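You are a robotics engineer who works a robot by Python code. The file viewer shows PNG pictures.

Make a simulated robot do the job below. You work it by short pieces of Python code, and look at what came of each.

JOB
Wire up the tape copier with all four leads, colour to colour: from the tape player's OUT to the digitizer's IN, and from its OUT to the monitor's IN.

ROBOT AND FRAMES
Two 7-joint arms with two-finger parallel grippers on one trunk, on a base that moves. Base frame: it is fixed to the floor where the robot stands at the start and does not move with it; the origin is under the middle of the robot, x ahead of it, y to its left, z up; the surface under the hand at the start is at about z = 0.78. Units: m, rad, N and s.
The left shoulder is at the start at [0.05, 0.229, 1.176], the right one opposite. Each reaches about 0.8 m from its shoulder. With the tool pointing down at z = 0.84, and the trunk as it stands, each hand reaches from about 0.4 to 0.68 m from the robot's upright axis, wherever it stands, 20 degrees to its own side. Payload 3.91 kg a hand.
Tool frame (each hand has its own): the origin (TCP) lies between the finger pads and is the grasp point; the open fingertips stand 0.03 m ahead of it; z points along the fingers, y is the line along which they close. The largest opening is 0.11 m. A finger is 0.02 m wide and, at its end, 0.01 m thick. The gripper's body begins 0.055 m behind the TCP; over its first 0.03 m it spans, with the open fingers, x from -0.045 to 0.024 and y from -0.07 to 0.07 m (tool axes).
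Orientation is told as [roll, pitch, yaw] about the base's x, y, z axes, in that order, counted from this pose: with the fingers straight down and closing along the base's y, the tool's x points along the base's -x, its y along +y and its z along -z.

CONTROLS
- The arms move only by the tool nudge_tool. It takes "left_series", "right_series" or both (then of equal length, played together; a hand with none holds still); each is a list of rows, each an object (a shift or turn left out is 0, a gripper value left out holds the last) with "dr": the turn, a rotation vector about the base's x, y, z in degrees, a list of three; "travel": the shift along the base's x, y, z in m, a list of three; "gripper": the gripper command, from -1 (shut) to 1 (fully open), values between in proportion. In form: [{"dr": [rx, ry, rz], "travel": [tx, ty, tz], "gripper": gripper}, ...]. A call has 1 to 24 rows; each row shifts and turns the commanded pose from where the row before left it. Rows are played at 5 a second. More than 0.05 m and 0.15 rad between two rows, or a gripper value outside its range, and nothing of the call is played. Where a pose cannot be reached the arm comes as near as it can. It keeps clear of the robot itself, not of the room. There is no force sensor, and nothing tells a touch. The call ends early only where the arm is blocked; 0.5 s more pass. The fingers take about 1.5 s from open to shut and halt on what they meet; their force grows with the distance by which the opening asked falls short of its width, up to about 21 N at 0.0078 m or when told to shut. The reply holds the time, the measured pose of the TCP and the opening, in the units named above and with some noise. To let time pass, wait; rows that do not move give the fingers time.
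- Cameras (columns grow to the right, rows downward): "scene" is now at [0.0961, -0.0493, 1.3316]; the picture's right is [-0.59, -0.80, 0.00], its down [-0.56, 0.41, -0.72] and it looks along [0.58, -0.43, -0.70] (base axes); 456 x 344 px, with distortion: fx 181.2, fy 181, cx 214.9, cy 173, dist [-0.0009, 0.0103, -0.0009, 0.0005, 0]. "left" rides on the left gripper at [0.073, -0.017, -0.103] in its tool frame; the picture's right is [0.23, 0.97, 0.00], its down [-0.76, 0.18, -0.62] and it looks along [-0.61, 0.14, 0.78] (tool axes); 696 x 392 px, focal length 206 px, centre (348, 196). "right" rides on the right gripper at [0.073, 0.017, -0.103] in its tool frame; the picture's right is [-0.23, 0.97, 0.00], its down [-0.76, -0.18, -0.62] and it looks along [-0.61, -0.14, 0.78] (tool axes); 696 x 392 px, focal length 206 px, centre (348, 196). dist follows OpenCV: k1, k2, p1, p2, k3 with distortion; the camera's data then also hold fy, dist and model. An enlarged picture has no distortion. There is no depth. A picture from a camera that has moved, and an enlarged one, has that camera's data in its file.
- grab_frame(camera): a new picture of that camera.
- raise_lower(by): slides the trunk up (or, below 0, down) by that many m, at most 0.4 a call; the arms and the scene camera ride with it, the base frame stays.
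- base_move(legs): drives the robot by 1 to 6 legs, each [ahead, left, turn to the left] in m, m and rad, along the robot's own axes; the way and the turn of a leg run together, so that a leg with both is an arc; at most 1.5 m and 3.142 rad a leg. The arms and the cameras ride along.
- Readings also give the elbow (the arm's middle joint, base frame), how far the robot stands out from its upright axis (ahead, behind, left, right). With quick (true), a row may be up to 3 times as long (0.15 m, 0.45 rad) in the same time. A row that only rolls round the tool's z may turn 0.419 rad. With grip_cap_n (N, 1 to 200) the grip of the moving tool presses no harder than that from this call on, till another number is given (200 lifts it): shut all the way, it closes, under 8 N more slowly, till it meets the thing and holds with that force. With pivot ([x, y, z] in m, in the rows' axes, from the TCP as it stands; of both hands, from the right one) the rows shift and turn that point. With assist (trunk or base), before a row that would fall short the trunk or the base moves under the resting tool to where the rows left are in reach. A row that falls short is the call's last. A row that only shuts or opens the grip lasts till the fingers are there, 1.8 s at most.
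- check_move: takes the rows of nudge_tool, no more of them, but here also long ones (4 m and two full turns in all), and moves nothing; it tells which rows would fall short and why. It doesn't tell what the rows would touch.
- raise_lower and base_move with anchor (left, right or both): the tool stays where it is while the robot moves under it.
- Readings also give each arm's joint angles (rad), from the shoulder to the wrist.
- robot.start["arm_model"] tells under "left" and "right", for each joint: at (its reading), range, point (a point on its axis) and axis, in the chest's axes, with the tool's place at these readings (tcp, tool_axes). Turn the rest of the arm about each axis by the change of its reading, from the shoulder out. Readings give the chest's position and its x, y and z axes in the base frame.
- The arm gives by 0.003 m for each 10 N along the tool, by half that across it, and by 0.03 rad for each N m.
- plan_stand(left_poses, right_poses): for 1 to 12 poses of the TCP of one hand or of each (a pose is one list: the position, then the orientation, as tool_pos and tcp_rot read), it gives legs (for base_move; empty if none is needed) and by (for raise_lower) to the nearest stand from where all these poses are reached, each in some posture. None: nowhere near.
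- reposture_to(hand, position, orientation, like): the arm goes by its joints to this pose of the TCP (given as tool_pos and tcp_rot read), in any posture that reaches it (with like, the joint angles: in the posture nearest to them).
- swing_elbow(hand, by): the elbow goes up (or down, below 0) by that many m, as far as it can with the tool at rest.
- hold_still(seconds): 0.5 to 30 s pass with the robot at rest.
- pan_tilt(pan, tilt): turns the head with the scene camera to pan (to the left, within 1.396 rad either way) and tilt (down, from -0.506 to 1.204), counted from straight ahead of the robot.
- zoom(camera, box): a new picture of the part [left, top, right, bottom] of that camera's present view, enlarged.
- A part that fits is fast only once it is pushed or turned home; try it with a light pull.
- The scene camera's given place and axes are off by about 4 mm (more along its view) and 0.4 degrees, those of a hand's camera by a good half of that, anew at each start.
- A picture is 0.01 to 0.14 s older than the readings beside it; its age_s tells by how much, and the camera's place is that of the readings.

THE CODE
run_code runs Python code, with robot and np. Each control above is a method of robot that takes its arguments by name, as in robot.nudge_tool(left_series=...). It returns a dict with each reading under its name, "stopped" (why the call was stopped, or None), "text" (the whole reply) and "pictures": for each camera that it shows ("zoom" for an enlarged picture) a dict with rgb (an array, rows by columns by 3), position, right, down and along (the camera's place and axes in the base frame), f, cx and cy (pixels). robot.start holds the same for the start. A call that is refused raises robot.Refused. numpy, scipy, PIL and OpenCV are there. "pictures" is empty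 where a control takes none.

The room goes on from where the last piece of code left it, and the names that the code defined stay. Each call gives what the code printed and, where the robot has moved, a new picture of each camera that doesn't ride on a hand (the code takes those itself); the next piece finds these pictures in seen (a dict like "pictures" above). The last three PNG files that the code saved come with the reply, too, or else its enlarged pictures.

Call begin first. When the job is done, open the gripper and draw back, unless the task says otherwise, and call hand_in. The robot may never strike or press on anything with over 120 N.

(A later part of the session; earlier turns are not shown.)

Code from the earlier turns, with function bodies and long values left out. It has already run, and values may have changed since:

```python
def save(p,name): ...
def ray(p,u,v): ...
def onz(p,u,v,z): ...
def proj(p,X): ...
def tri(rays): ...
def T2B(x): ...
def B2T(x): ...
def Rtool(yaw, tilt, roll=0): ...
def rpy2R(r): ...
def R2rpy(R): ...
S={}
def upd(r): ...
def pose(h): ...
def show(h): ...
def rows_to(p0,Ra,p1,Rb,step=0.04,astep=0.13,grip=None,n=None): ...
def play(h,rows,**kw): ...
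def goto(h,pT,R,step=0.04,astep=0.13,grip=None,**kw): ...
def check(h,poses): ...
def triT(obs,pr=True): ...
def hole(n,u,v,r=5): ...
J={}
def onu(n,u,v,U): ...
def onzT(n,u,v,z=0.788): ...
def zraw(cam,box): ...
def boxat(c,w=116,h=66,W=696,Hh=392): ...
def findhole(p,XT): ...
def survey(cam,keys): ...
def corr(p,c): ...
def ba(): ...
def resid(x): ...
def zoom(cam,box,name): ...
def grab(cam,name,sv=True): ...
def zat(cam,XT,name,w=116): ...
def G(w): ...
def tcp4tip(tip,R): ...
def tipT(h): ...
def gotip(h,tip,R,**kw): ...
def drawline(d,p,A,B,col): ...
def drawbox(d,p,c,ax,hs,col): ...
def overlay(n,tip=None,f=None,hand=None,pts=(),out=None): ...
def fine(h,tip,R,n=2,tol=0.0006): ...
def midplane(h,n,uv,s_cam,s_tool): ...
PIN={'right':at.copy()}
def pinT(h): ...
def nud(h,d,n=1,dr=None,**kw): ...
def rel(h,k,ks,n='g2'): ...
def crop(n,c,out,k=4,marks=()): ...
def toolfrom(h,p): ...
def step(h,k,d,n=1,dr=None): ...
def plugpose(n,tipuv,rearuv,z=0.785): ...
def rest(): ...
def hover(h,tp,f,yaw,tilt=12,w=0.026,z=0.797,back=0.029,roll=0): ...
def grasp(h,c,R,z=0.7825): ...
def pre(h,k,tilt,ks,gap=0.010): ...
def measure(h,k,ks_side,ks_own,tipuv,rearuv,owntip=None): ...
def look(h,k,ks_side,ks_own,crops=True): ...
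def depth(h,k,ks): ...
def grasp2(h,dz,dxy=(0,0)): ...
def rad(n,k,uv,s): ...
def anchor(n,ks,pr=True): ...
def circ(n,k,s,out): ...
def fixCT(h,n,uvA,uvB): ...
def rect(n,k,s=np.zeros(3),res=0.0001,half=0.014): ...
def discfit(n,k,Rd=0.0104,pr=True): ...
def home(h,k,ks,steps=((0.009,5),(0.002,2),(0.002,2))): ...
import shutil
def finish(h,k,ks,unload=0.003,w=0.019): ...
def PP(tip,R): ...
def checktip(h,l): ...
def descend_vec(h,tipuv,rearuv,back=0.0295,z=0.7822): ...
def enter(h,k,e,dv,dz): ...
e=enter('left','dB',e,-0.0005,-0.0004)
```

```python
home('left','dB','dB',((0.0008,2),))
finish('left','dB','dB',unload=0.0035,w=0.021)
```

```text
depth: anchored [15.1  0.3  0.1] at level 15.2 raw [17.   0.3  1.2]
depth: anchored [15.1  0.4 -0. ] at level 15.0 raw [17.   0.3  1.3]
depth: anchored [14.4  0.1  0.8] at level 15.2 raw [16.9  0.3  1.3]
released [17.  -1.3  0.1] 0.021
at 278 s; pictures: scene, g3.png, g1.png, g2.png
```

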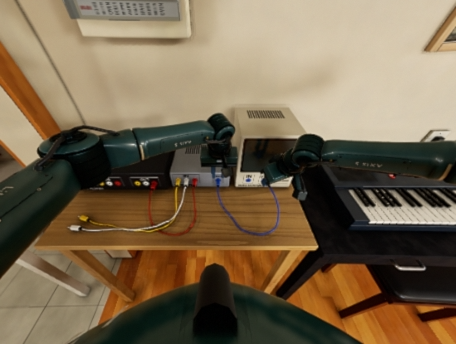

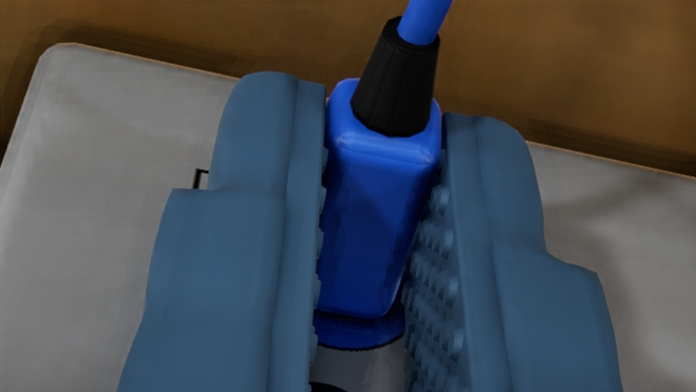

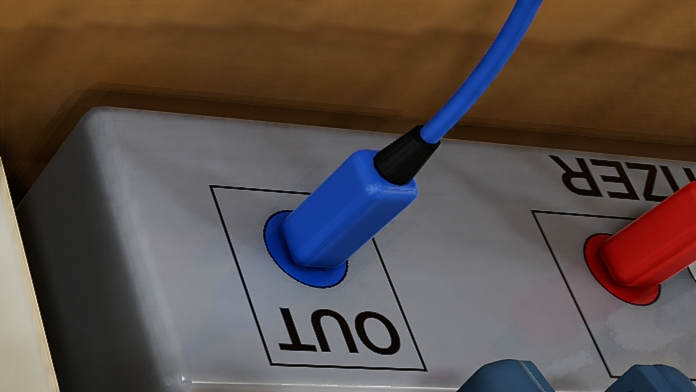

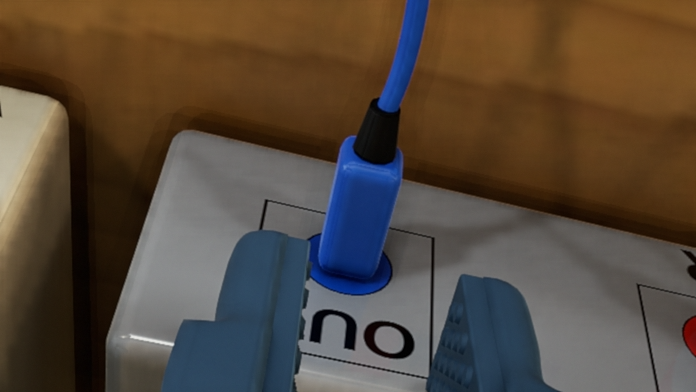

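```python
gotip('left',[0.655,-0.395,0.905],Rtool(-38,28),grip=G(0.03),step=0.02)
gotip('right',[0.61,-0.565,0.85],Rtool(0,26),step=0.02)
pre('right','mB',26,None,gap=0.013)
grab('left','g0')
```

```text
left T pos [ 0.646  -0.3873  0.9327] roll 0.3 tilt 28.5 yaw -38.3 w 0.0302 j [1.436, 0.438, -1.606, 1.473, -1.892, 1.016, -2.7] stopped None
right T pos [ 0.5948 -0.5654  0.8781] roll 0.1 tilt 26.0 yaw 0.3 w 0.0118 j [1.487, 0.623, -1.855, 1.766, -2.175, 1.117, -1.789] stopped None
right T pos [ 0.6196 -0.5586  0.8495] roll 0.1 tilt 25.9 yaw -0.2 w 0.0118 j [1.429, 0.546, -1.861, 1.607, -2.18, 1.054, -1.827] stopped None
right T pos [ 0.6287 -0.5579  0.8454] roll 0.1 tilt 25.9 yaw -0.2 w 0.0118 j [1.421, 0.527, -1.859, 1.56, -2.169, 1.035, -1.85] stopped None
at 283 s; pictures: scene, g1.png, g2.png, g0.png
```

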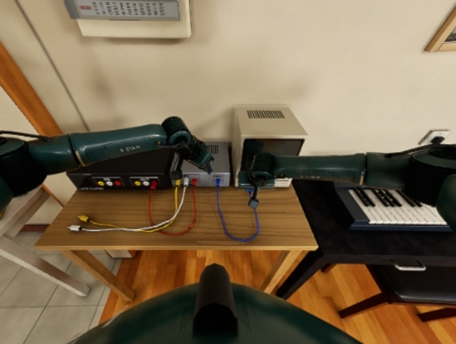

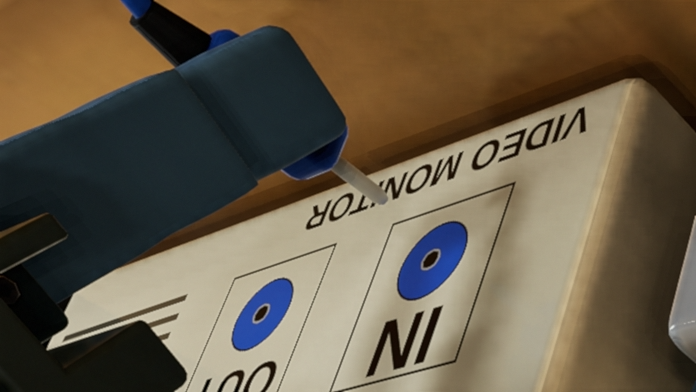

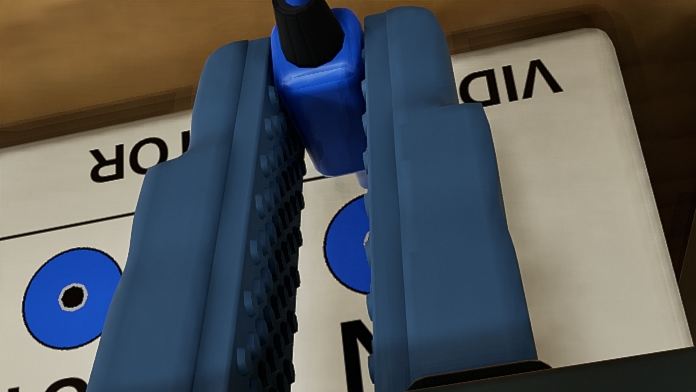

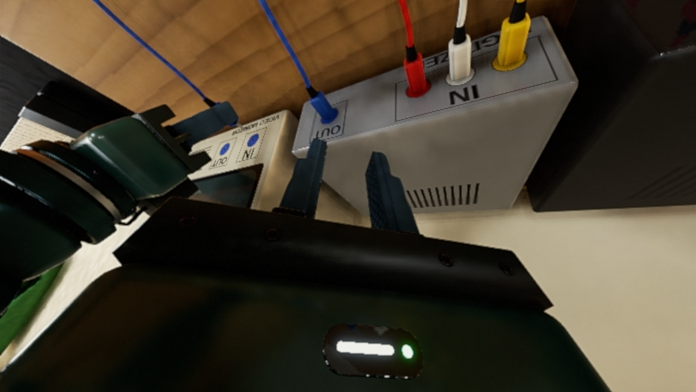

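```python
e,pitch=measure('right','mB',['mB'],'mB',(386,202),(140,9))
shutil.copy('g2_o.png','m2.png')
if abs(e[1])<0.005 and abs(e[2])<0.005:
    nud('right',[-0.0032-e[0],-e[1],-e[2]],3);rest()
    e=look('right','mB',['mB'],'mB')
    shutil.copy('m2.png','m3.png')
```

```text
g1 holes [('mB', [430.0, 259.0])] shift mm [-1.8  -1.05 -0.02]
g2 mB disc score 8079 shift mm [-0.32 -1.51 -0.25]
pic-vs-reading mm [-1.57  2.76 -1.32] deg [-0.05  0.02 -0.1 ]
pin in tool [-0.0272 -0.      0.0415] pin-hole mm [-14.14   1.46  -3.84] len 0.0525 pitch 0.2 raw [-12.25   0.31  -2.27]
g1 holes [('mB', [406.0, 235.0])] shift mm [-1.82 -1.07 -0.01]
g2 mB disc score 4753 shift mm [-0.09 -0.14 -0.13]
pin-hole by own camera mm [-2.47 -1.09  1.8 ]
c1 origin 252 141 k 3
c2 origin 178 107 k 2
at 285 s; pictures: scene, c1.png, c2.png, m3.png
```

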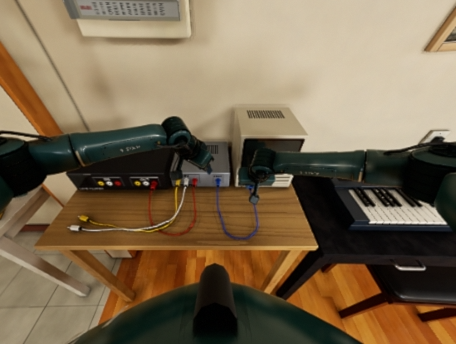

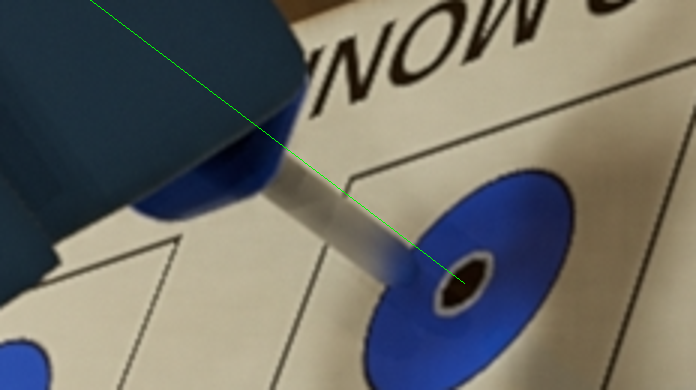

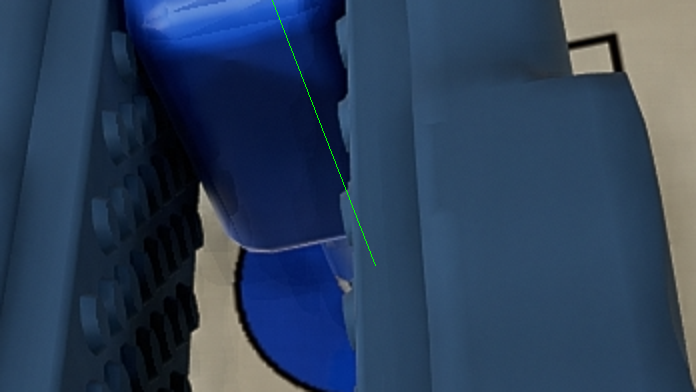

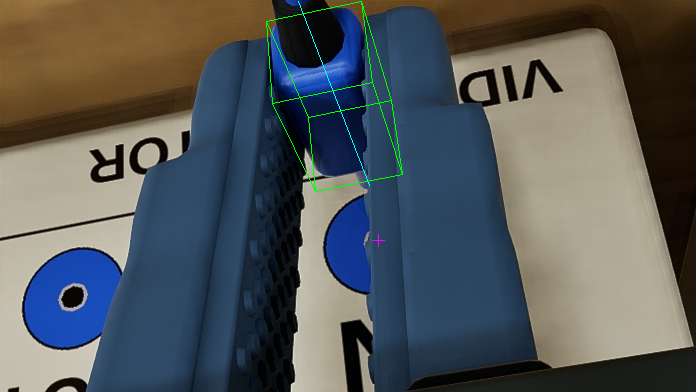

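```python
nud('right',[0.0,0.0009,-0.0015],2);rest()
e=look('right','mB',['mB'],'mB')
```

```text
g1 holes [('mB', [406.0, 235.0])] shift mm [-1.8  -1.04 -0.03]
g2 mB disc score 5673 shift mm [-0.11 -0.34 -0.12]
pin-hole by own camera mm [-3.08 -0.18  0.02]
c1 origin 252 141 k 3
c2 origin 180 110 k 2
at 286 s; pictures: scene, g3.png, c1.png, c2.png
```

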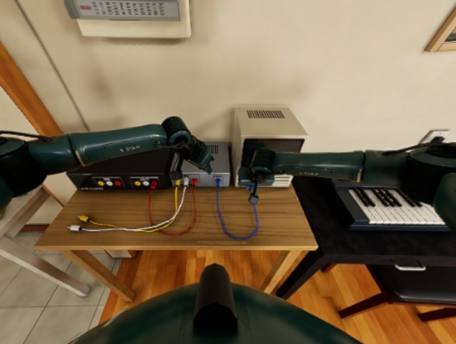

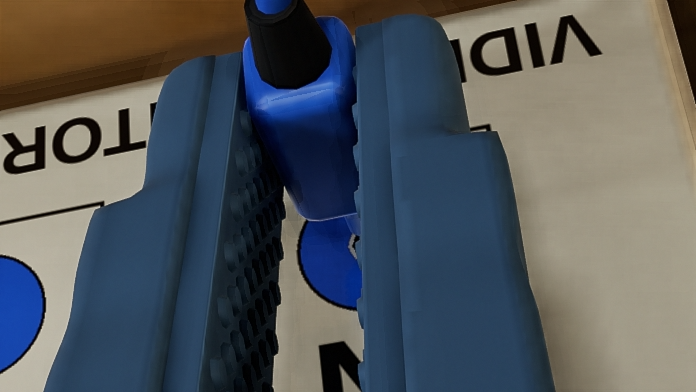

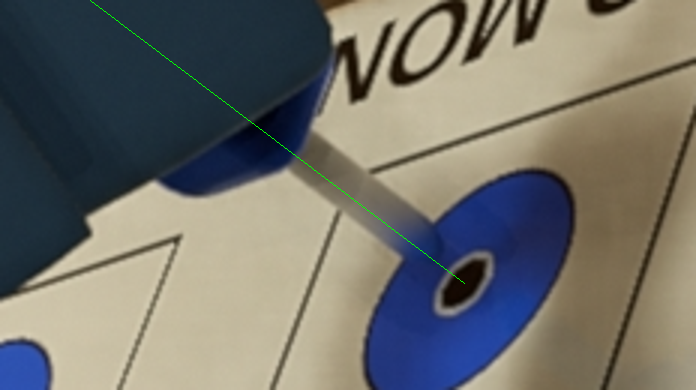

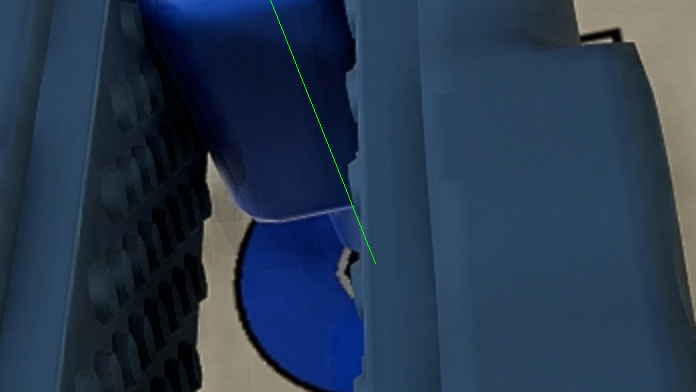

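```python
e=enter('right','mB',e,0.0,0.0001)
zat('left',[0.665,-0.53,0.89],'c2',240)
```

```text
g1 holes [] shift mm [0. 0. 0.]
g2 mB disc score 5764 shift mm [-0.04  0.36 -0.15]
pin-hole by own camera mm [ 3.94 -0.09  0.  ]
c1 origin 242 142 k 3
c2 origin 175 109 k 2
at 288 s; pictures: scene, g3.png, c1.png, c2.png
```

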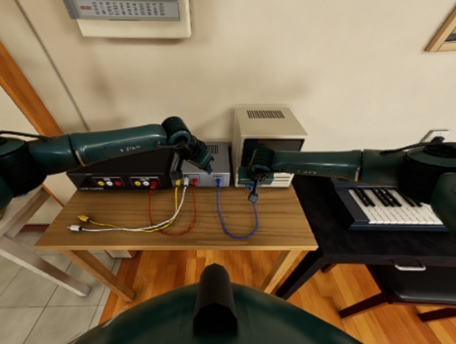

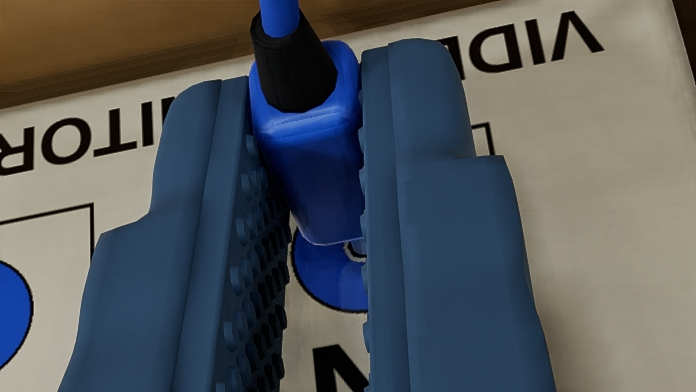

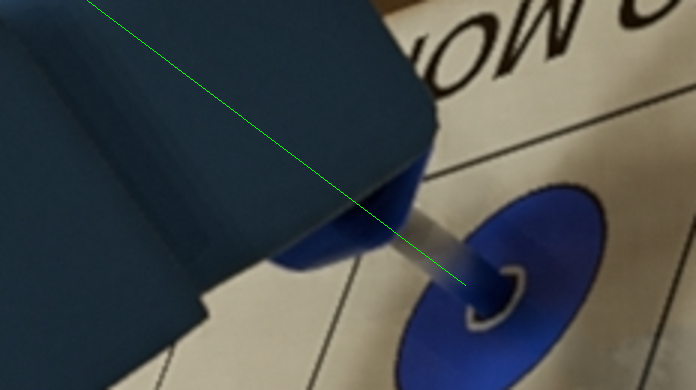

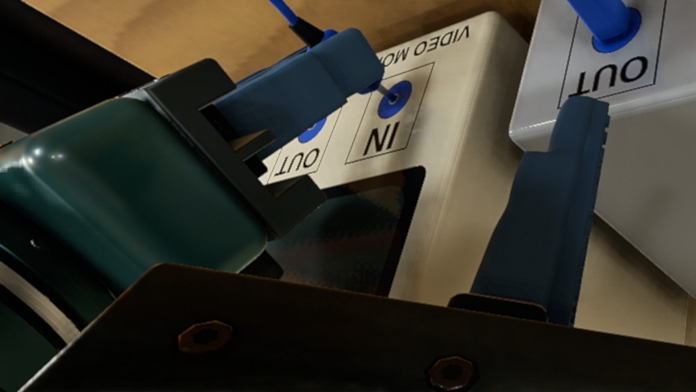

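```python
home('right','mB','mB',((0.009,5),(0.002,2),(0.002,2),(0.001,2)))
```

```text
depth: anchored [9.7 0.  0.3] at level 10.3 raw [11.1 -0.   1.5]
depth: anchored [10.6  0.1  0.3] at level 11.0 raw [11.9  0.1 -0. ]
depth: anchored [13.4  0.1  0.1] at level 13.6 raw [14.2 -0.6  1.5]
depth: anchored [14.4 -0.2  0.2] at level 14.8 raw [17.3  0.5 -0.2]
at 293 s; pictures: scene, g2.png, g3.png, g1.png
```

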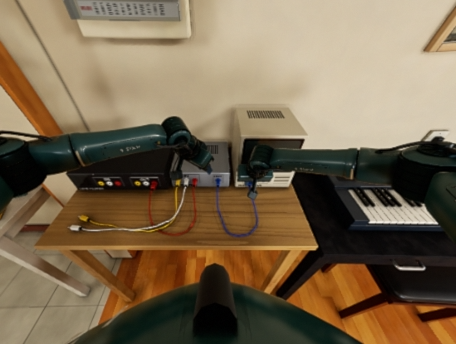

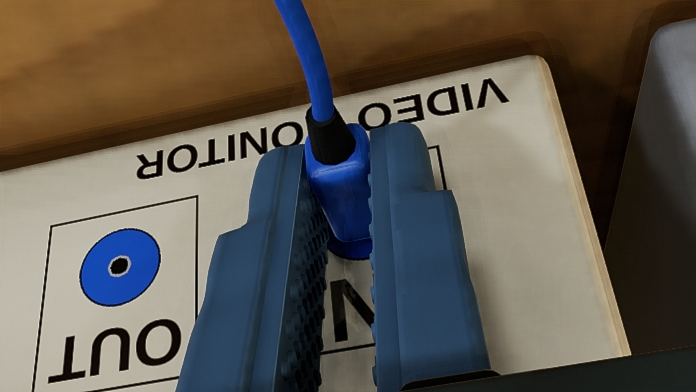

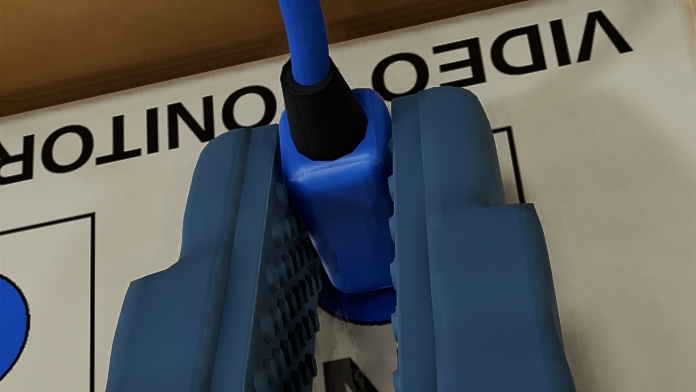

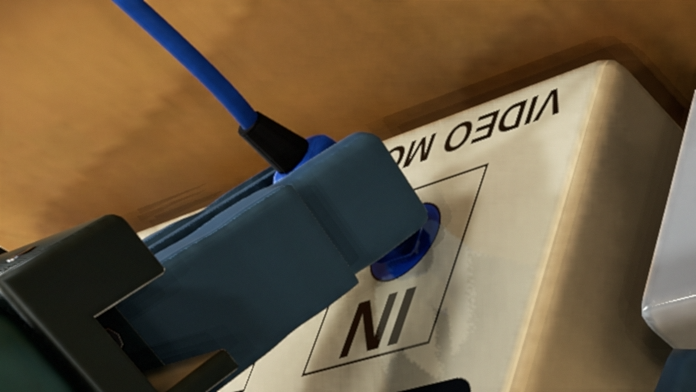

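```python
home('right','mB','mB',((0.001,2),))
h,k='right','mB'
nud(h,[-0.0035,0,0],2);rest();depth(h,k,k)
nud(h,[-0.0018,0,0],2);rest();depth(h,k,k)
nud(h,[0.0012,0,0],2)
play(h,[dict(gripper=G(0.022))]);rest();print('released',np.round((pinT(h)-J[k])*1000,1))
nud(h,[-0.014,0,0.03],4);nud(h,[-0.03,0,0.035],2)
zat('left',J[k]-[0.015,0,0],'g1');zat(h,J[k]-[0.015,0,0],'g2',150)
```

```text
depth: anchored [15.5 -0.2 -0.2] at level 15.1 raw [17.3  0.5 -0.3]
depth: anchored [13.7 -0.   0.7] at level 14.9 raw [17.3  0.5 -0.3]
depth: anchored [14.1 -0.1  0.5] at level 15.0 raw [17.2  0.5 -0.3]
released [16.7 -0.   0.6]
at 300 s; pictures: scene, g3.png, g1.png, g2.png
```

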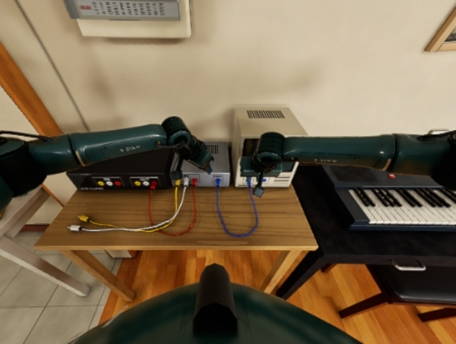

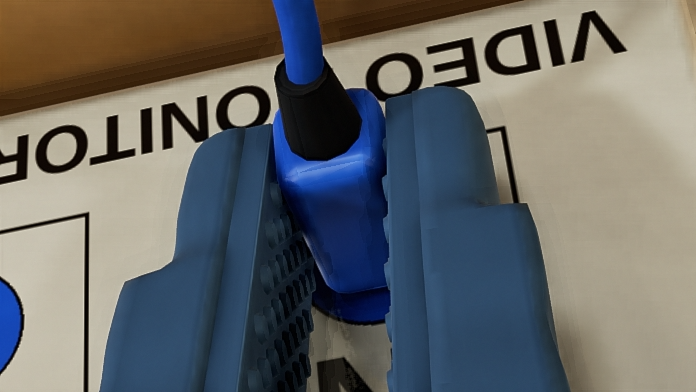

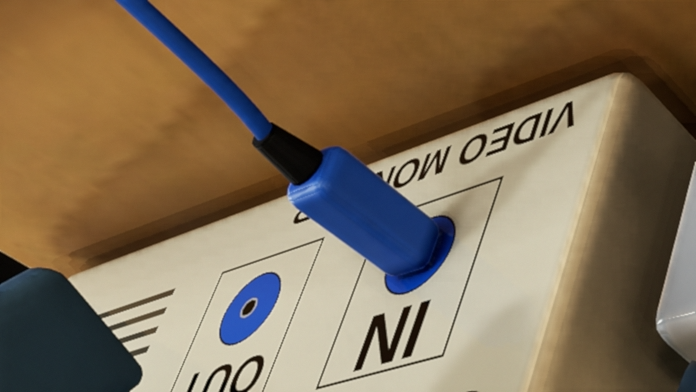

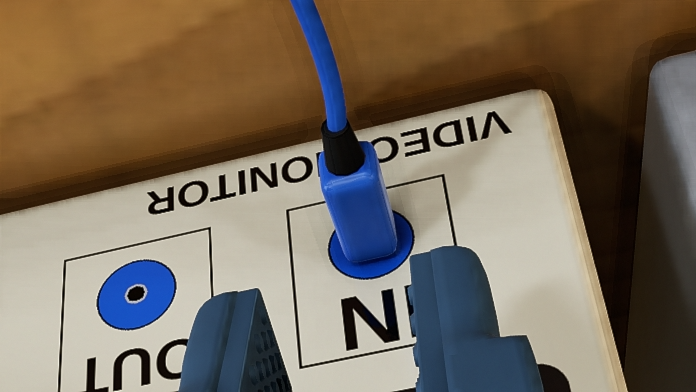

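```python
gotip('right',[0.53,-0.58,0.95],Rtool(10,20))
gotip('left',[0.53,-0.25,0.95],Rtool(10,15))
r=upd(robot.base_move(legs=[[-0.01,0.16,0]]));show('left');show('right');print(r['stopped'],B2T(S['chest position']))
R=Rtool(85,12)
gotip('left',[0.50,0.02,0.91],R,grip=G(0.028))
gotip('left',[0.505,0.04,0.84],R);rest()
grab('left','g0');zat('left',[0.51,0.03,0.785],'g1',170)
```

```text
right T pos [ 0.5197 -0.5819  0.981 ] roll -0.2 tilt 19.9 yaw 10.4 w 0.0221 j [1.719, 0.826, -1.78, 2.1, -1.855, 1.285, -1.988] stopped None
left T pos [ 0.524  -0.2539  0.9785] roll -0.1 tilt 14.7 yaw 10.1 w 0.0302 j [1.546, 0.803, -1.566, 2.009, -1.843, 1.518, -1.756] stopped None
left T pos [ 0.5131 -0.0994  0.9801] roll -0.1 tilt 14.7 yaw 9.9 w 0.0302 j [1.546, 0.801, -1.566, 2.007, -1.841, 1.518, -1.759] stopped None
right T pos [ 0.5078 -0.4283  0.9806] roll -0.2 tilt 19.8 yaw 10.1 w 0.0221 j [1.721, 0.827, -1.78, 2.101, -1.854, 1.286, -1.986] stopped None
None [ 0.0606 -0.2728  1.1695]
left T pos [0.4991 0.0151 0.938 ] roll 0.1 tilt 11.9 yaw 85.0 w 0.0278 j [1.424, 0.972, -1.534, 1.894, -1.817, 1.67, -0.742] stopped None
left T pos [0.5042 0.0321 0.8695] roll 0.1 tilt 11.9 yaw 85.0 w 0.0278 j [1.337, 0.974, -1.628, 1.812, -1.911, 1.504, -0.778] stopped None
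at 309 s; pictures: scene, g0.png, g1.png
```

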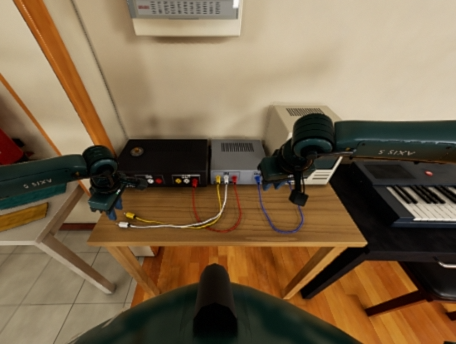

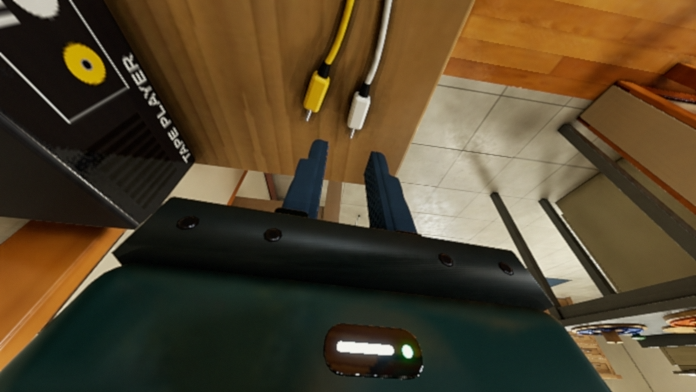

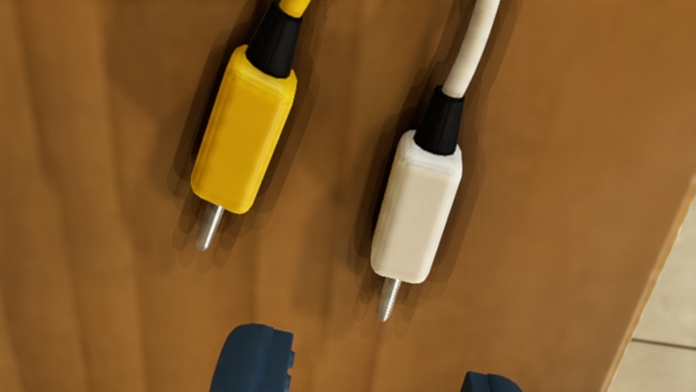

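```python
tp,f,yaw=plugpose('g1',(382,320),(453,90))
c,R=hover('left',tp,f,yaw,w=0.025,tilt=15)
```

```text
tip [0.499  0.0577 0.785 ] len 0.0526 yaw 83.5
left T pos [0.4946 0.0217 0.8414] roll -0.2 tilt 15.1 yaw 83.8 w 0.0249 j [1.264, 0.913, -1.674, 1.806, -2.023, 1.482, -0.705] stopped None
left T pos [0.4948 0.0197 0.8246] roll 0.4 tilt 15.2 yaw 83.3 w 0.0249 j [1.237, 0.892, -1.684, 1.77, -2.039, 1.454, -0.717] stopped None
tip [0.4953 0.0272 0.7958] target [0.4957 0.0289 0.785 ]
at 312 s; pictures: scene, h1.png, h1_o.png
```

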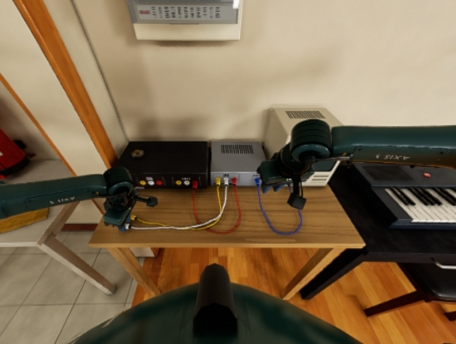

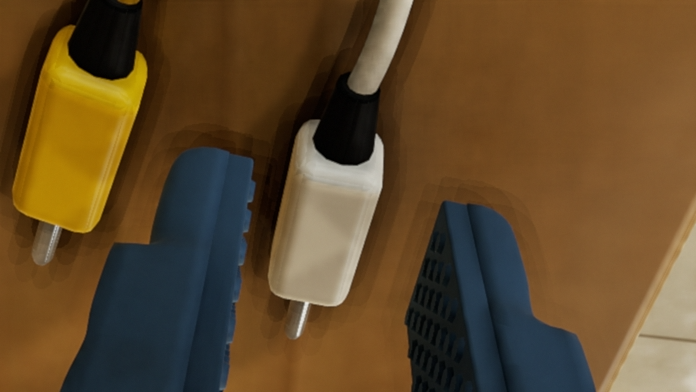

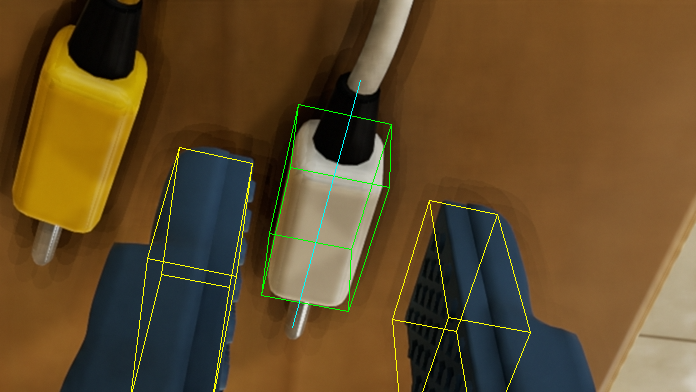

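```python
d=descend_vec('left',(293,338),(363,83),back=0.029,z=0.7825)
nud('left',[d[0],d[1],-0.003],1)
grasp2('left',d[2]+0.003+0.0003)
gotip('left',[0.55,-0.04,0.88],Rtool(55,15),step=0.02)
gotip('left',[0.595,-0.15,0.865],Rtool(5,15),step=0.02)
gotip('right',[0.645,-0.315,0.905],Rtool(38,28),step=0.03)
pre('left','pW',15,None,gap=0.012)
zoom('scene',[110,165,290,240],'g3')
```

```text
tip [0.4987 0.0596 0.785 ] len 0.0534 yaw 83.6
tip by picture [0.4943 0.0262 0.7957] by reading [0.4953 0.0272 0.7958] move mm [  1.1   4.5 -13.2]
tip [0.4981 0.0322 0.7834]
left T pos [0.4973 0.0244 0.8125] roll 0.4 tilt 15.2 yaw 83.3 w 0.0118 j [1.216, 0.888, -1.691, 1.74, -2.054, 1.424, -0.73] stopped None
tip [0.4981 0.0322 0.7835]
left T pos [ 0.5441 -0.0457  0.9091] roll -0.1 tilt 14.9 yaw 55.1 w 0.0118 j [1.403, 0.756, -1.621, 1.765, -1.963, 1.538, -1.14] stopped None
left T pos [ 0.5888 -0.152   0.8947] roll -0.2 tilt 15.0 yaw 5.0 w 0.0118 j [1.405, 0.522, -1.662, 1.592, -1.967, 1.307, -1.915] stopped None
right T pos [ 0.6314 -0.3258  0.9292] roll -0.1 tilt 28.1 yaw 38.1 w 0.0221 j [1.518, 0.475, -1.751, 1.506, -1.824, 0.916, -2.672] stopped None
left T pos [ 0.605  -0.1628  0.8521] roll 0.1 tilt 14.7 yaw 0.3 w 0.0118 j [1.342, 0.449, -1.688, 1.44, -1.988, 1.208, -2.044] stopped None
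left T pos [ 0.6183 -0.1608  0.8514] roll 0.1 tilt 15.4 yaw -0.1 w 0.0118 j [1.339, 0.431, -1.684, 1.389, -1.984, 1.189, -2.082] stopped None
at 325 s; pictures: scene, g1.png, g2.png, g3.png
```

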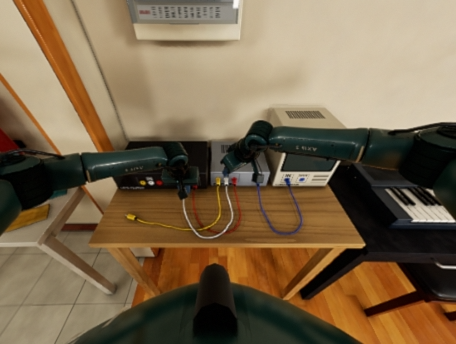

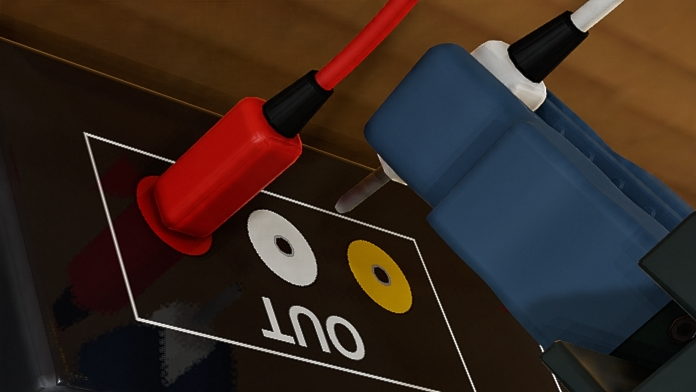

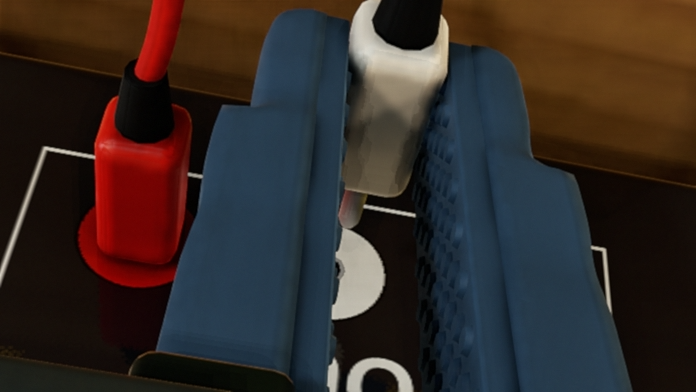

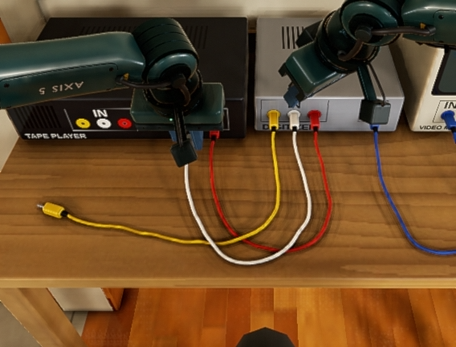

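```python
e,pitch=measure('left','pW',['pW'],'pW',(337,211),(579,22),(346,227))
q,R=pose('left');print('pin ahead of finger corner mm',1000*B2T(R@(PIN['left']-np.array([-0.01,0,0.03])))[0])
shutil.copy('g2_o.png','m2.png')
if abs(e[1])<0.005 and abs(e[2])<0.005:
    nud('left',[-0.0035-e[0],-e[1],-e[2]],3);rest()
    e=look('left','pW',['pW'],'pW')
    shutil.copy('m2.png','m3.png')
```

```text
g1 holes [('pW', [283.0, 245.0])] shift mm [0.47 0.13 0.56]
g2 pW disc score 6334 shift mm [-0.34  0.12 -0.44]
pic-vs-reading mm [-0.84 -0.12 -0.38] deg [0.03 0.19 0.03]
pin in tool [-0.027   0.      0.0336] pin-hole mm [-13.3    0.83   0.92] len 0.0523 pitch 0.3 raw [-12.03   0.82   1.86]
tri [-13.3894   0.6121   1.1451] [7.277091671630261e-05, 7.277091671633558e-05]
pin ahead of finger corner mm 17.313596886558067
g1 holes [('pW', [308.0, 227.0])] shift mm [0.49 0.1  0.55]
g2 pW disc score 7462 shift mm [-0.56 -0.91 -0.83]
pin-hole by own camera mm [-3.02  0.43 -0.37]
c1 origin 228 133 k 3
c2 origin 179 120 k 2
at 326 s; pictures: scene, c1.png, c2.png, m3.png
```

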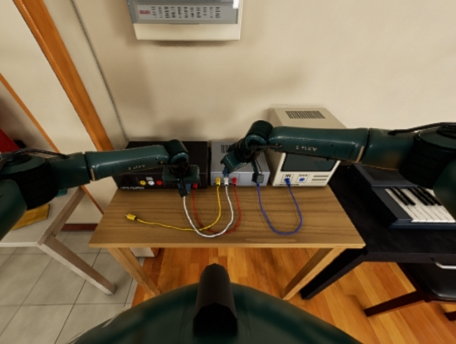

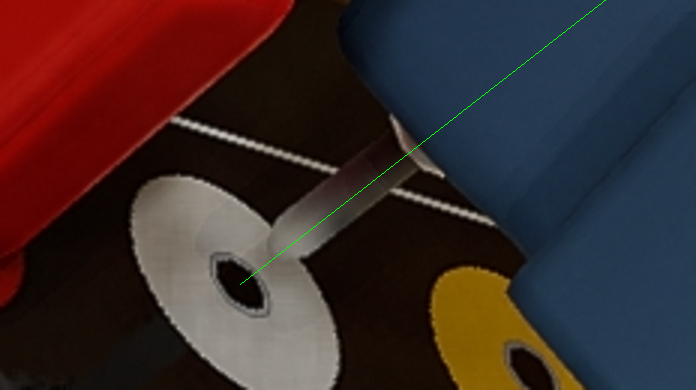

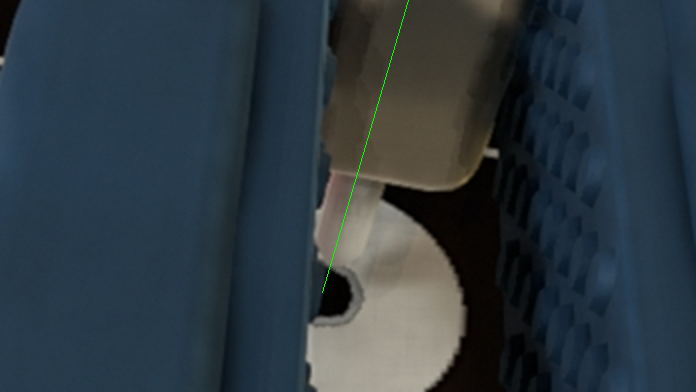

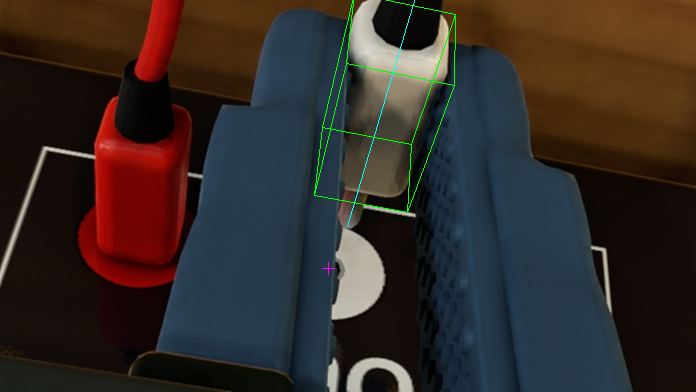

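```python
e=enter('left','pW',e,-0.0001,0.0003)
```

```text
g1 holes [] shift mm [0. 0. 0.]
g2 pW disc score 4940 shift mm [-0.1  -0.36 -0.17]
pin-hole by own camera mm [3.73 0.11 0.4 ]
c1 origin 224 142 k 3
c2 origin 174 112 k 2
at 328 s; pictures: scene, g3.png, c1.png, c2.png
```

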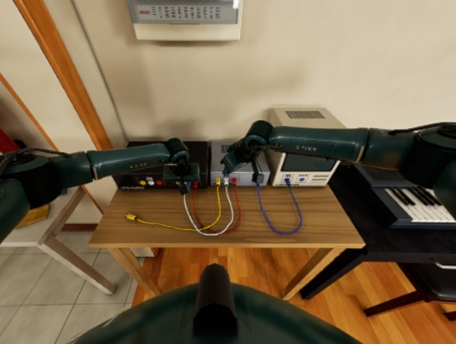

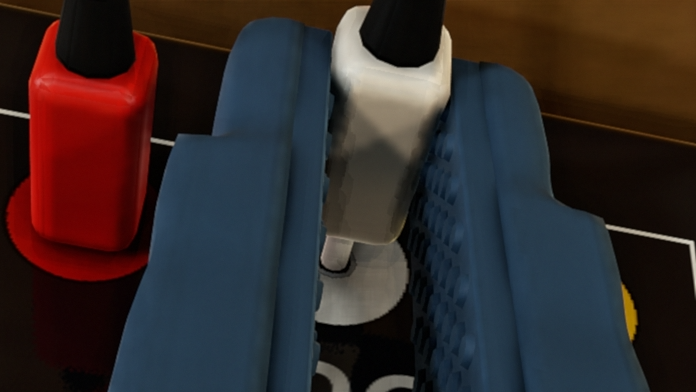

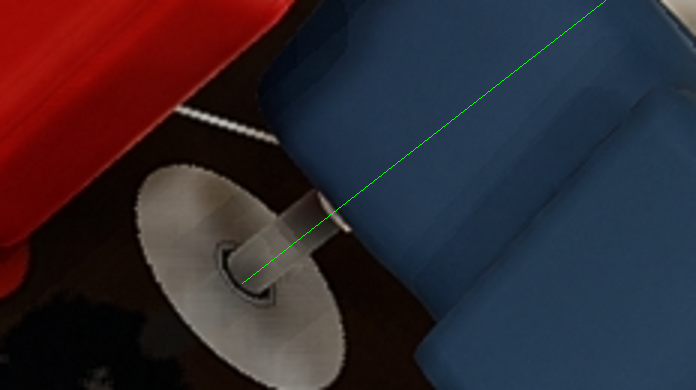

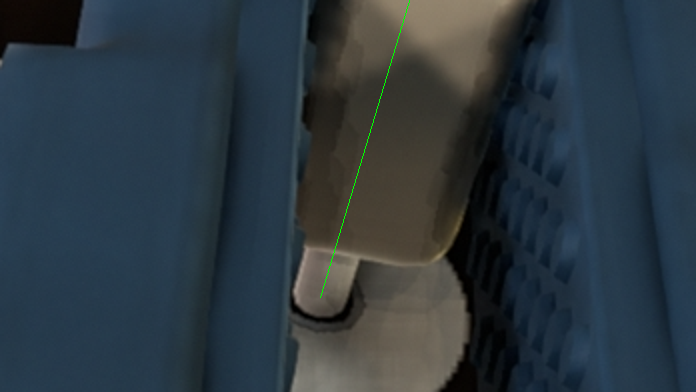

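```python
home('left','pW','pW',((0.009,5),(0.002,2),(0.002,2),(0.001,2),(0.0008,2)))
```

```text
depth: anchored [9.3 0.6 0.1] at level 9.4 raw [10.9 -1.8 -0.4]
depth: anchored [10.7  0.8 -0.3] at level 10.3 raw [11.3 -0.3  0.2]
depth: anchored [15.3  2.5  1.7] at level 17.2 raw [14.7 -0.6  0.7]
depth: anchored [15.4  2.5  1.8] at level 17.3 raw [14.7 -0.8  0.6]
depth: anchored [16.1  2.7  0.8] at level 17.0 raw [14.7 -0.6  0.6]
at 334 s; pictures: scene, g2.png, g3.png, g1.png
```

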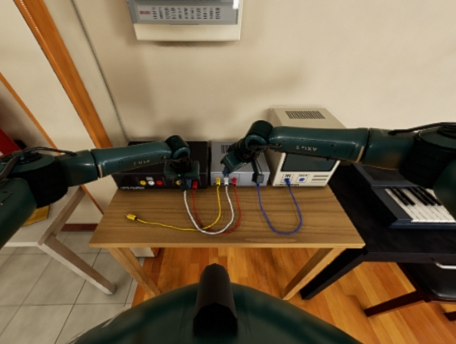

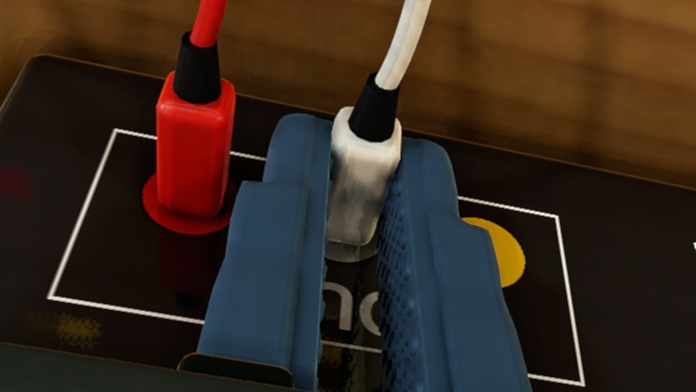

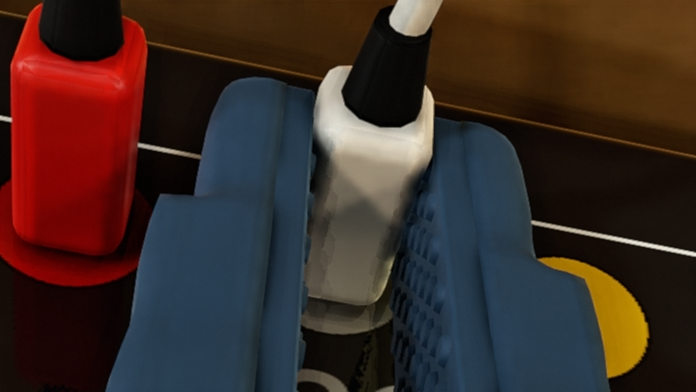

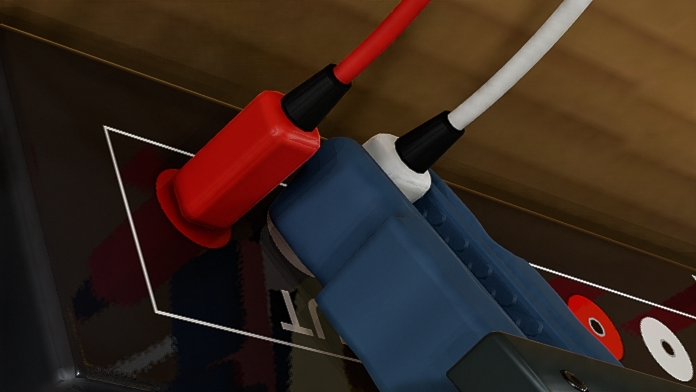

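```python
finish('left','pW','pW',unload=0.004,w=0.019)
shutil.copy('g1.png','k1.png');shutil.copy('g2.png','k2.png')
R=Rtool(70,12)
gotip('left',[0.56,-0.05,0.91],Rtool(40,13),grip=G(0.028))
gotip('left',[0.535,0.01,0.88],R)
gotip('left',[0.537,0.02,0.835],R);rest()
zat('left',[0.535,0.01,0.785],'g1',170)
```

```text
depth: anchored [15.4  2.6  1.8] at level 17.3 raw [14.8 -0.6  0.8]
depth: anchored [14.8  2.4  2.5] at level 17.5 raw [14.8 -0.6  0.7]
released [14.7 -0.7  0.7] 0.0191
left T pos [ 0.5556 -0.0552  0.9394] roll -0.3 tilt 13.1 yaw 40.0 w 0.0281 j [1.485, 0.768, -1.625, 1.766, -1.88, 1.497, -1.424] stopped None
left T pos [0.5331 0.005  0.9094] roll -0.2 tilt 11.6 yaw 69.9 w 0.0281 j [1.408, 0.89, -1.618, 1.768, -1.883, 1.524, -1.018] stopped None
left T pos [0.5338 0.0157 0.8627] roll 0.1 tilt 12.1 yaw 70.0 w 0.0281 j [1.328, 0.876, -1.653, 1.703, -1.95, 1.433, -1.031] stopped None
at 344 s; pictures: scene, k1.png, k2.png, g1.png
```

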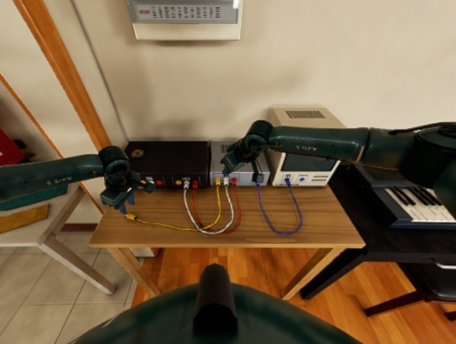

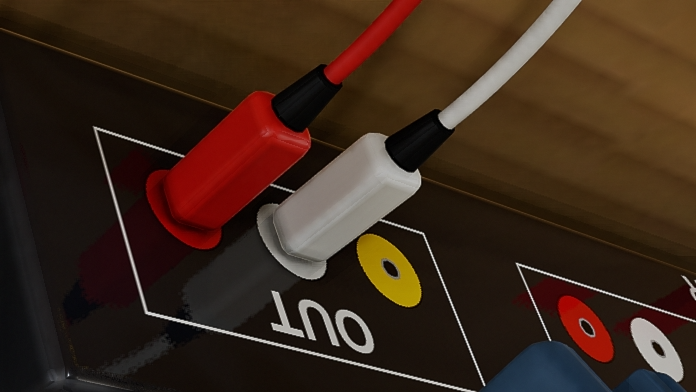

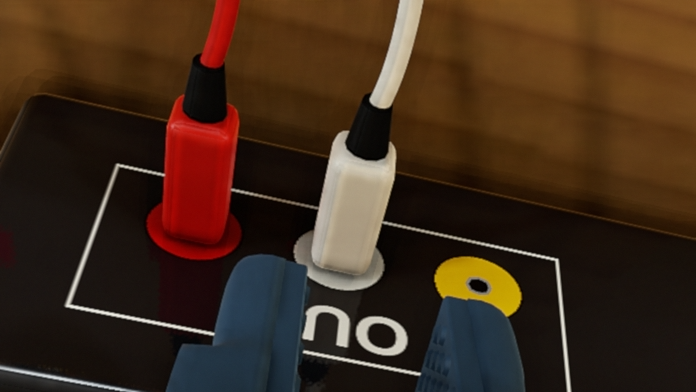

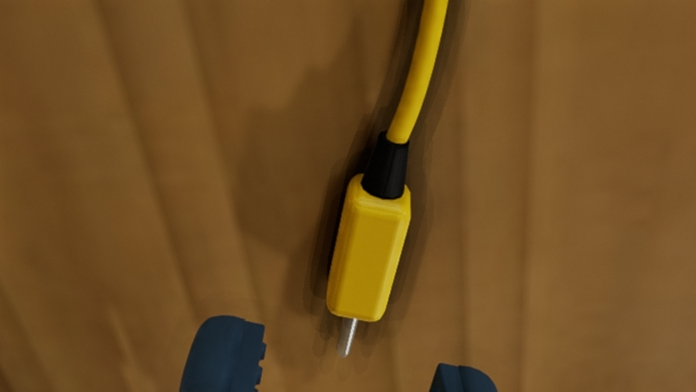

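```python
tp,f,yaw=plugpose('g1',(342,356),(398,137))
c,R=hover('left',tp,f,yaw,w=0.025,tilt=15)
```

```text
tip [0.5414 0.0482 0.785 ] len 0.0524 yaw 70.7
left T pos [0.5297 0.0118 0.8417] roll 0.1 tilt 14.8 yaw 70.9 w 0.0248 j [1.293, 0.848, -1.684, 1.702, -2.021, 1.426, -0.962] stopped None
left T pos [0.5303 0.0141 0.8258] roll 0.1 tilt 14.8 yaw 70.9 w 0.0248 j [1.267, 0.838, -1.693, 1.674, -2.042, 1.396, -0.962] stopped None
tip [0.5327 0.0211 0.7966] target [0.5318 0.0209 0.785 ]
at 347 s; pictures: scene, h1.png, h1_o.png
```

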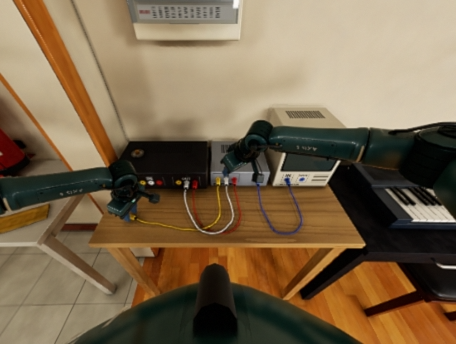

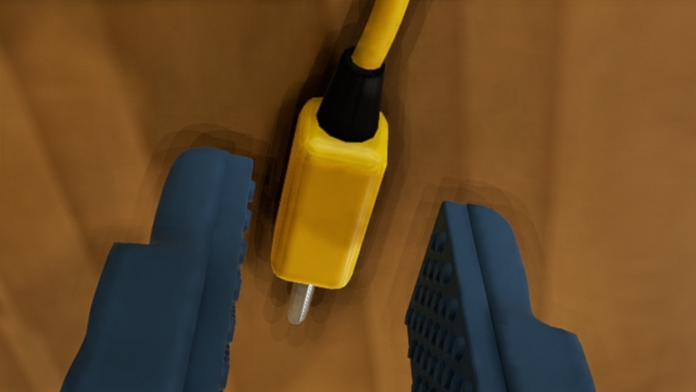

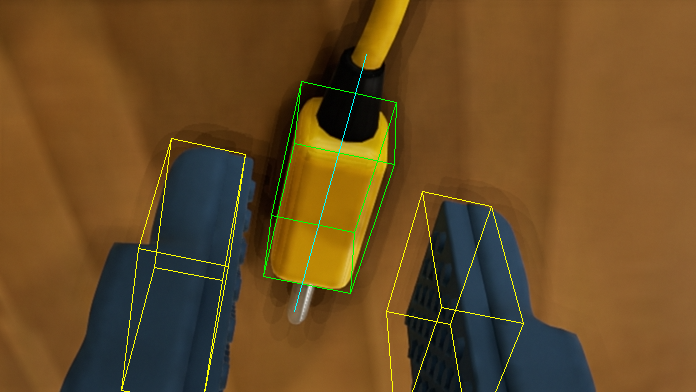

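```python
d=descend_vec('left',(295,323),(367,58),back=0.030,z=0.7825)
nud('left',[d[0],d[1],-0.003],1)
grasp2('left',d[2]+0.003+0.0002)
gotip('left',[0.565,-0.04,0.845],Rtool(45,15),step=0.02)
gotip('left',[0.60,-0.115,0.84],Rtool(3,15),step=0.015)
gotip('right',[0.635,-0.285,0.905],Rtool(38,28),step=0.03)
pre('left','pY',15,None,gap=0.012)
zoom('scene',[110,165,290,240],'g3')
```

```text
tip [0.5414 0.0503 0.785 ] len 0.0534 yaw 71.2
tip by picture [0.5307 0.0217 0.7968] by reading [0.5327 0.0211 0.7966] move mm [  1.    0.2 -14.3]
tip [0.5336 0.0204 0.7832]
left T pos [0.5311 0.0134 0.8121] roll 0.1 tilt 15.0 yaw 70.5 w 0.0119 j [1.243, 0.822, -1.703, 1.644, -2.061, 1.368, -0.965] stopped None
tip [0.5336 0.0207 0.7831]
left T pos [ 0.5577 -0.0456  0.8747] roll -0.1 tilt 15.4 yaw 45.1 w 0.0119 j [1.401, 0.742, -1.707, 1.709, -1.998, 1.407, -1.309] stopped None
left T pos [ 0.5929 -0.1145  0.8691] roll 0.1 tilt 14.9 yaw 2.9 w 0.0119 j [1.403, 0.6, -1.731, 1.581, -1.96, 1.201, -2.009] stopped None
right T pos [ 0.6231 -0.2915  0.9335] roll -0.1 tilt 27.8 yaw 38.1 w 0.0221 j [1.545, 0.391, -1.78, 1.494, -1.834, 0.922, -2.585] stopped None
left T pos [ 0.6068 -0.1303  0.8526] roll 0.1 tilt 14.9 yaw -0.1 w 0.0119 j [1.375, 0.529, -1.735, 1.477, -1.955, 1.159, -2.086] stopped None
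left T pos [ 0.6172 -0.1296  0.8498] roll 0.1 tilt 14.9 yaw 0.0 w 0.0119 j [1.37, 0.508, -1.73, 1.421, -1.943, 1.15, -2.119] stopped None
at 357 s; pictures: scene, g1.png, g2.png, g3.png
```

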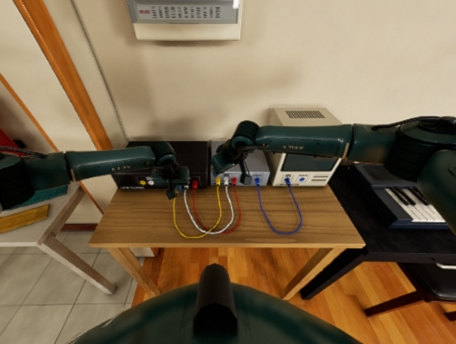

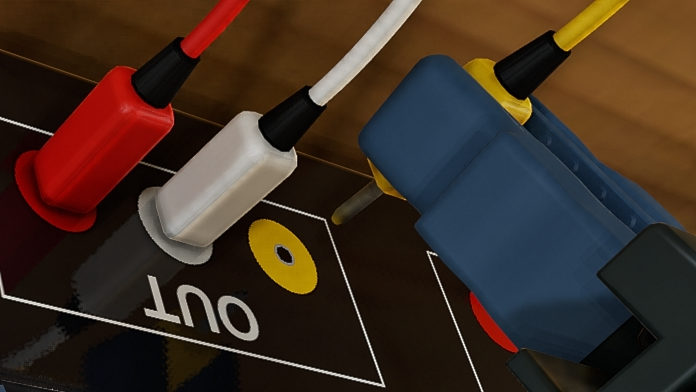

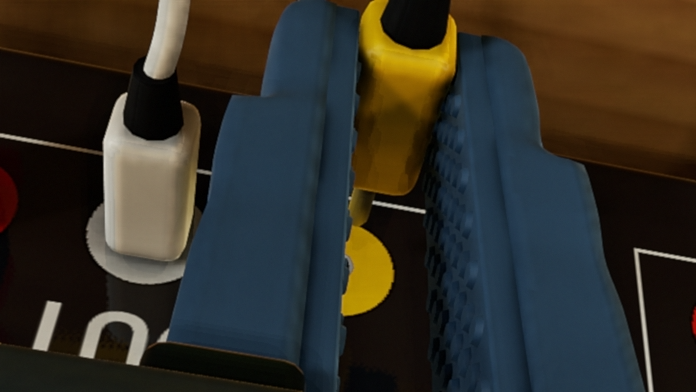

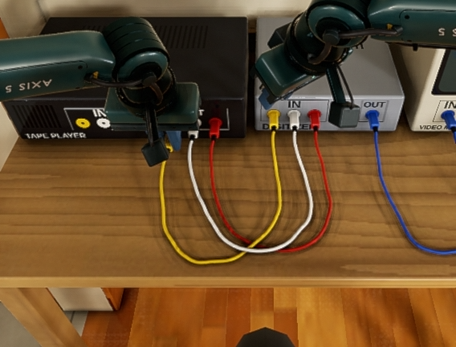

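```python
e,pitch=measure('left','pY',['pY'],'pY',(333,222),(562,41),(356,226))
q,R=pose('left');print('pin ahead of finger corner mm',1000*B2T(R@(PIN['left']-np.array([-0.01,0,0.03])))[0])
shutil.copy('g2_o.png','m2.png')
if abs(e[1])<0.005 and abs(e[2])<0.005:
    nud('left',[-0.0035-e[0],-e[1],-e[2]],3);rest()
    e=look('left','pY',['pY'],'pY')
    shutil.copy('m2.png','m3.png')
```

```text
g1 holes [('pY', [284.0, 254.0])] shift mm [-0.17 -0.11 -0.3 ]
g2 pY disc score 6108 shift mm [-0.01 -0.64 -0.1 ]
pic-vs-reading mm [-0.88  2.61 -0.63] deg [ 0.05  0.06 -0.11]
pin in tool [-0.0281  0.      0.033 ] pin-hole mm [-12.76   0.92   0.72] len 0.0524 pitch 0.1 raw [-11.84  -1.     1.49]
tri [-12.6391   0.9883   0.8097] [0.00015793463659437523, 0.00015793463659445942]
pin ahead of finger corner mm 18.270627930199023
g1 holes [('pY', [308.0, 237.0])] shift mm [-0.17 -0.14 -0.33]
g2 pY disc score 7275 shift mm [-0.41 -0.2  -0.54]
pin-hole by own camera mm [-2.05  0.22  0.08]
c1 origin 226 143 k 3
c2 origin 174 117 k 2
at 359 s; pictures: scene, c1.png, c2.png, m3.png
```

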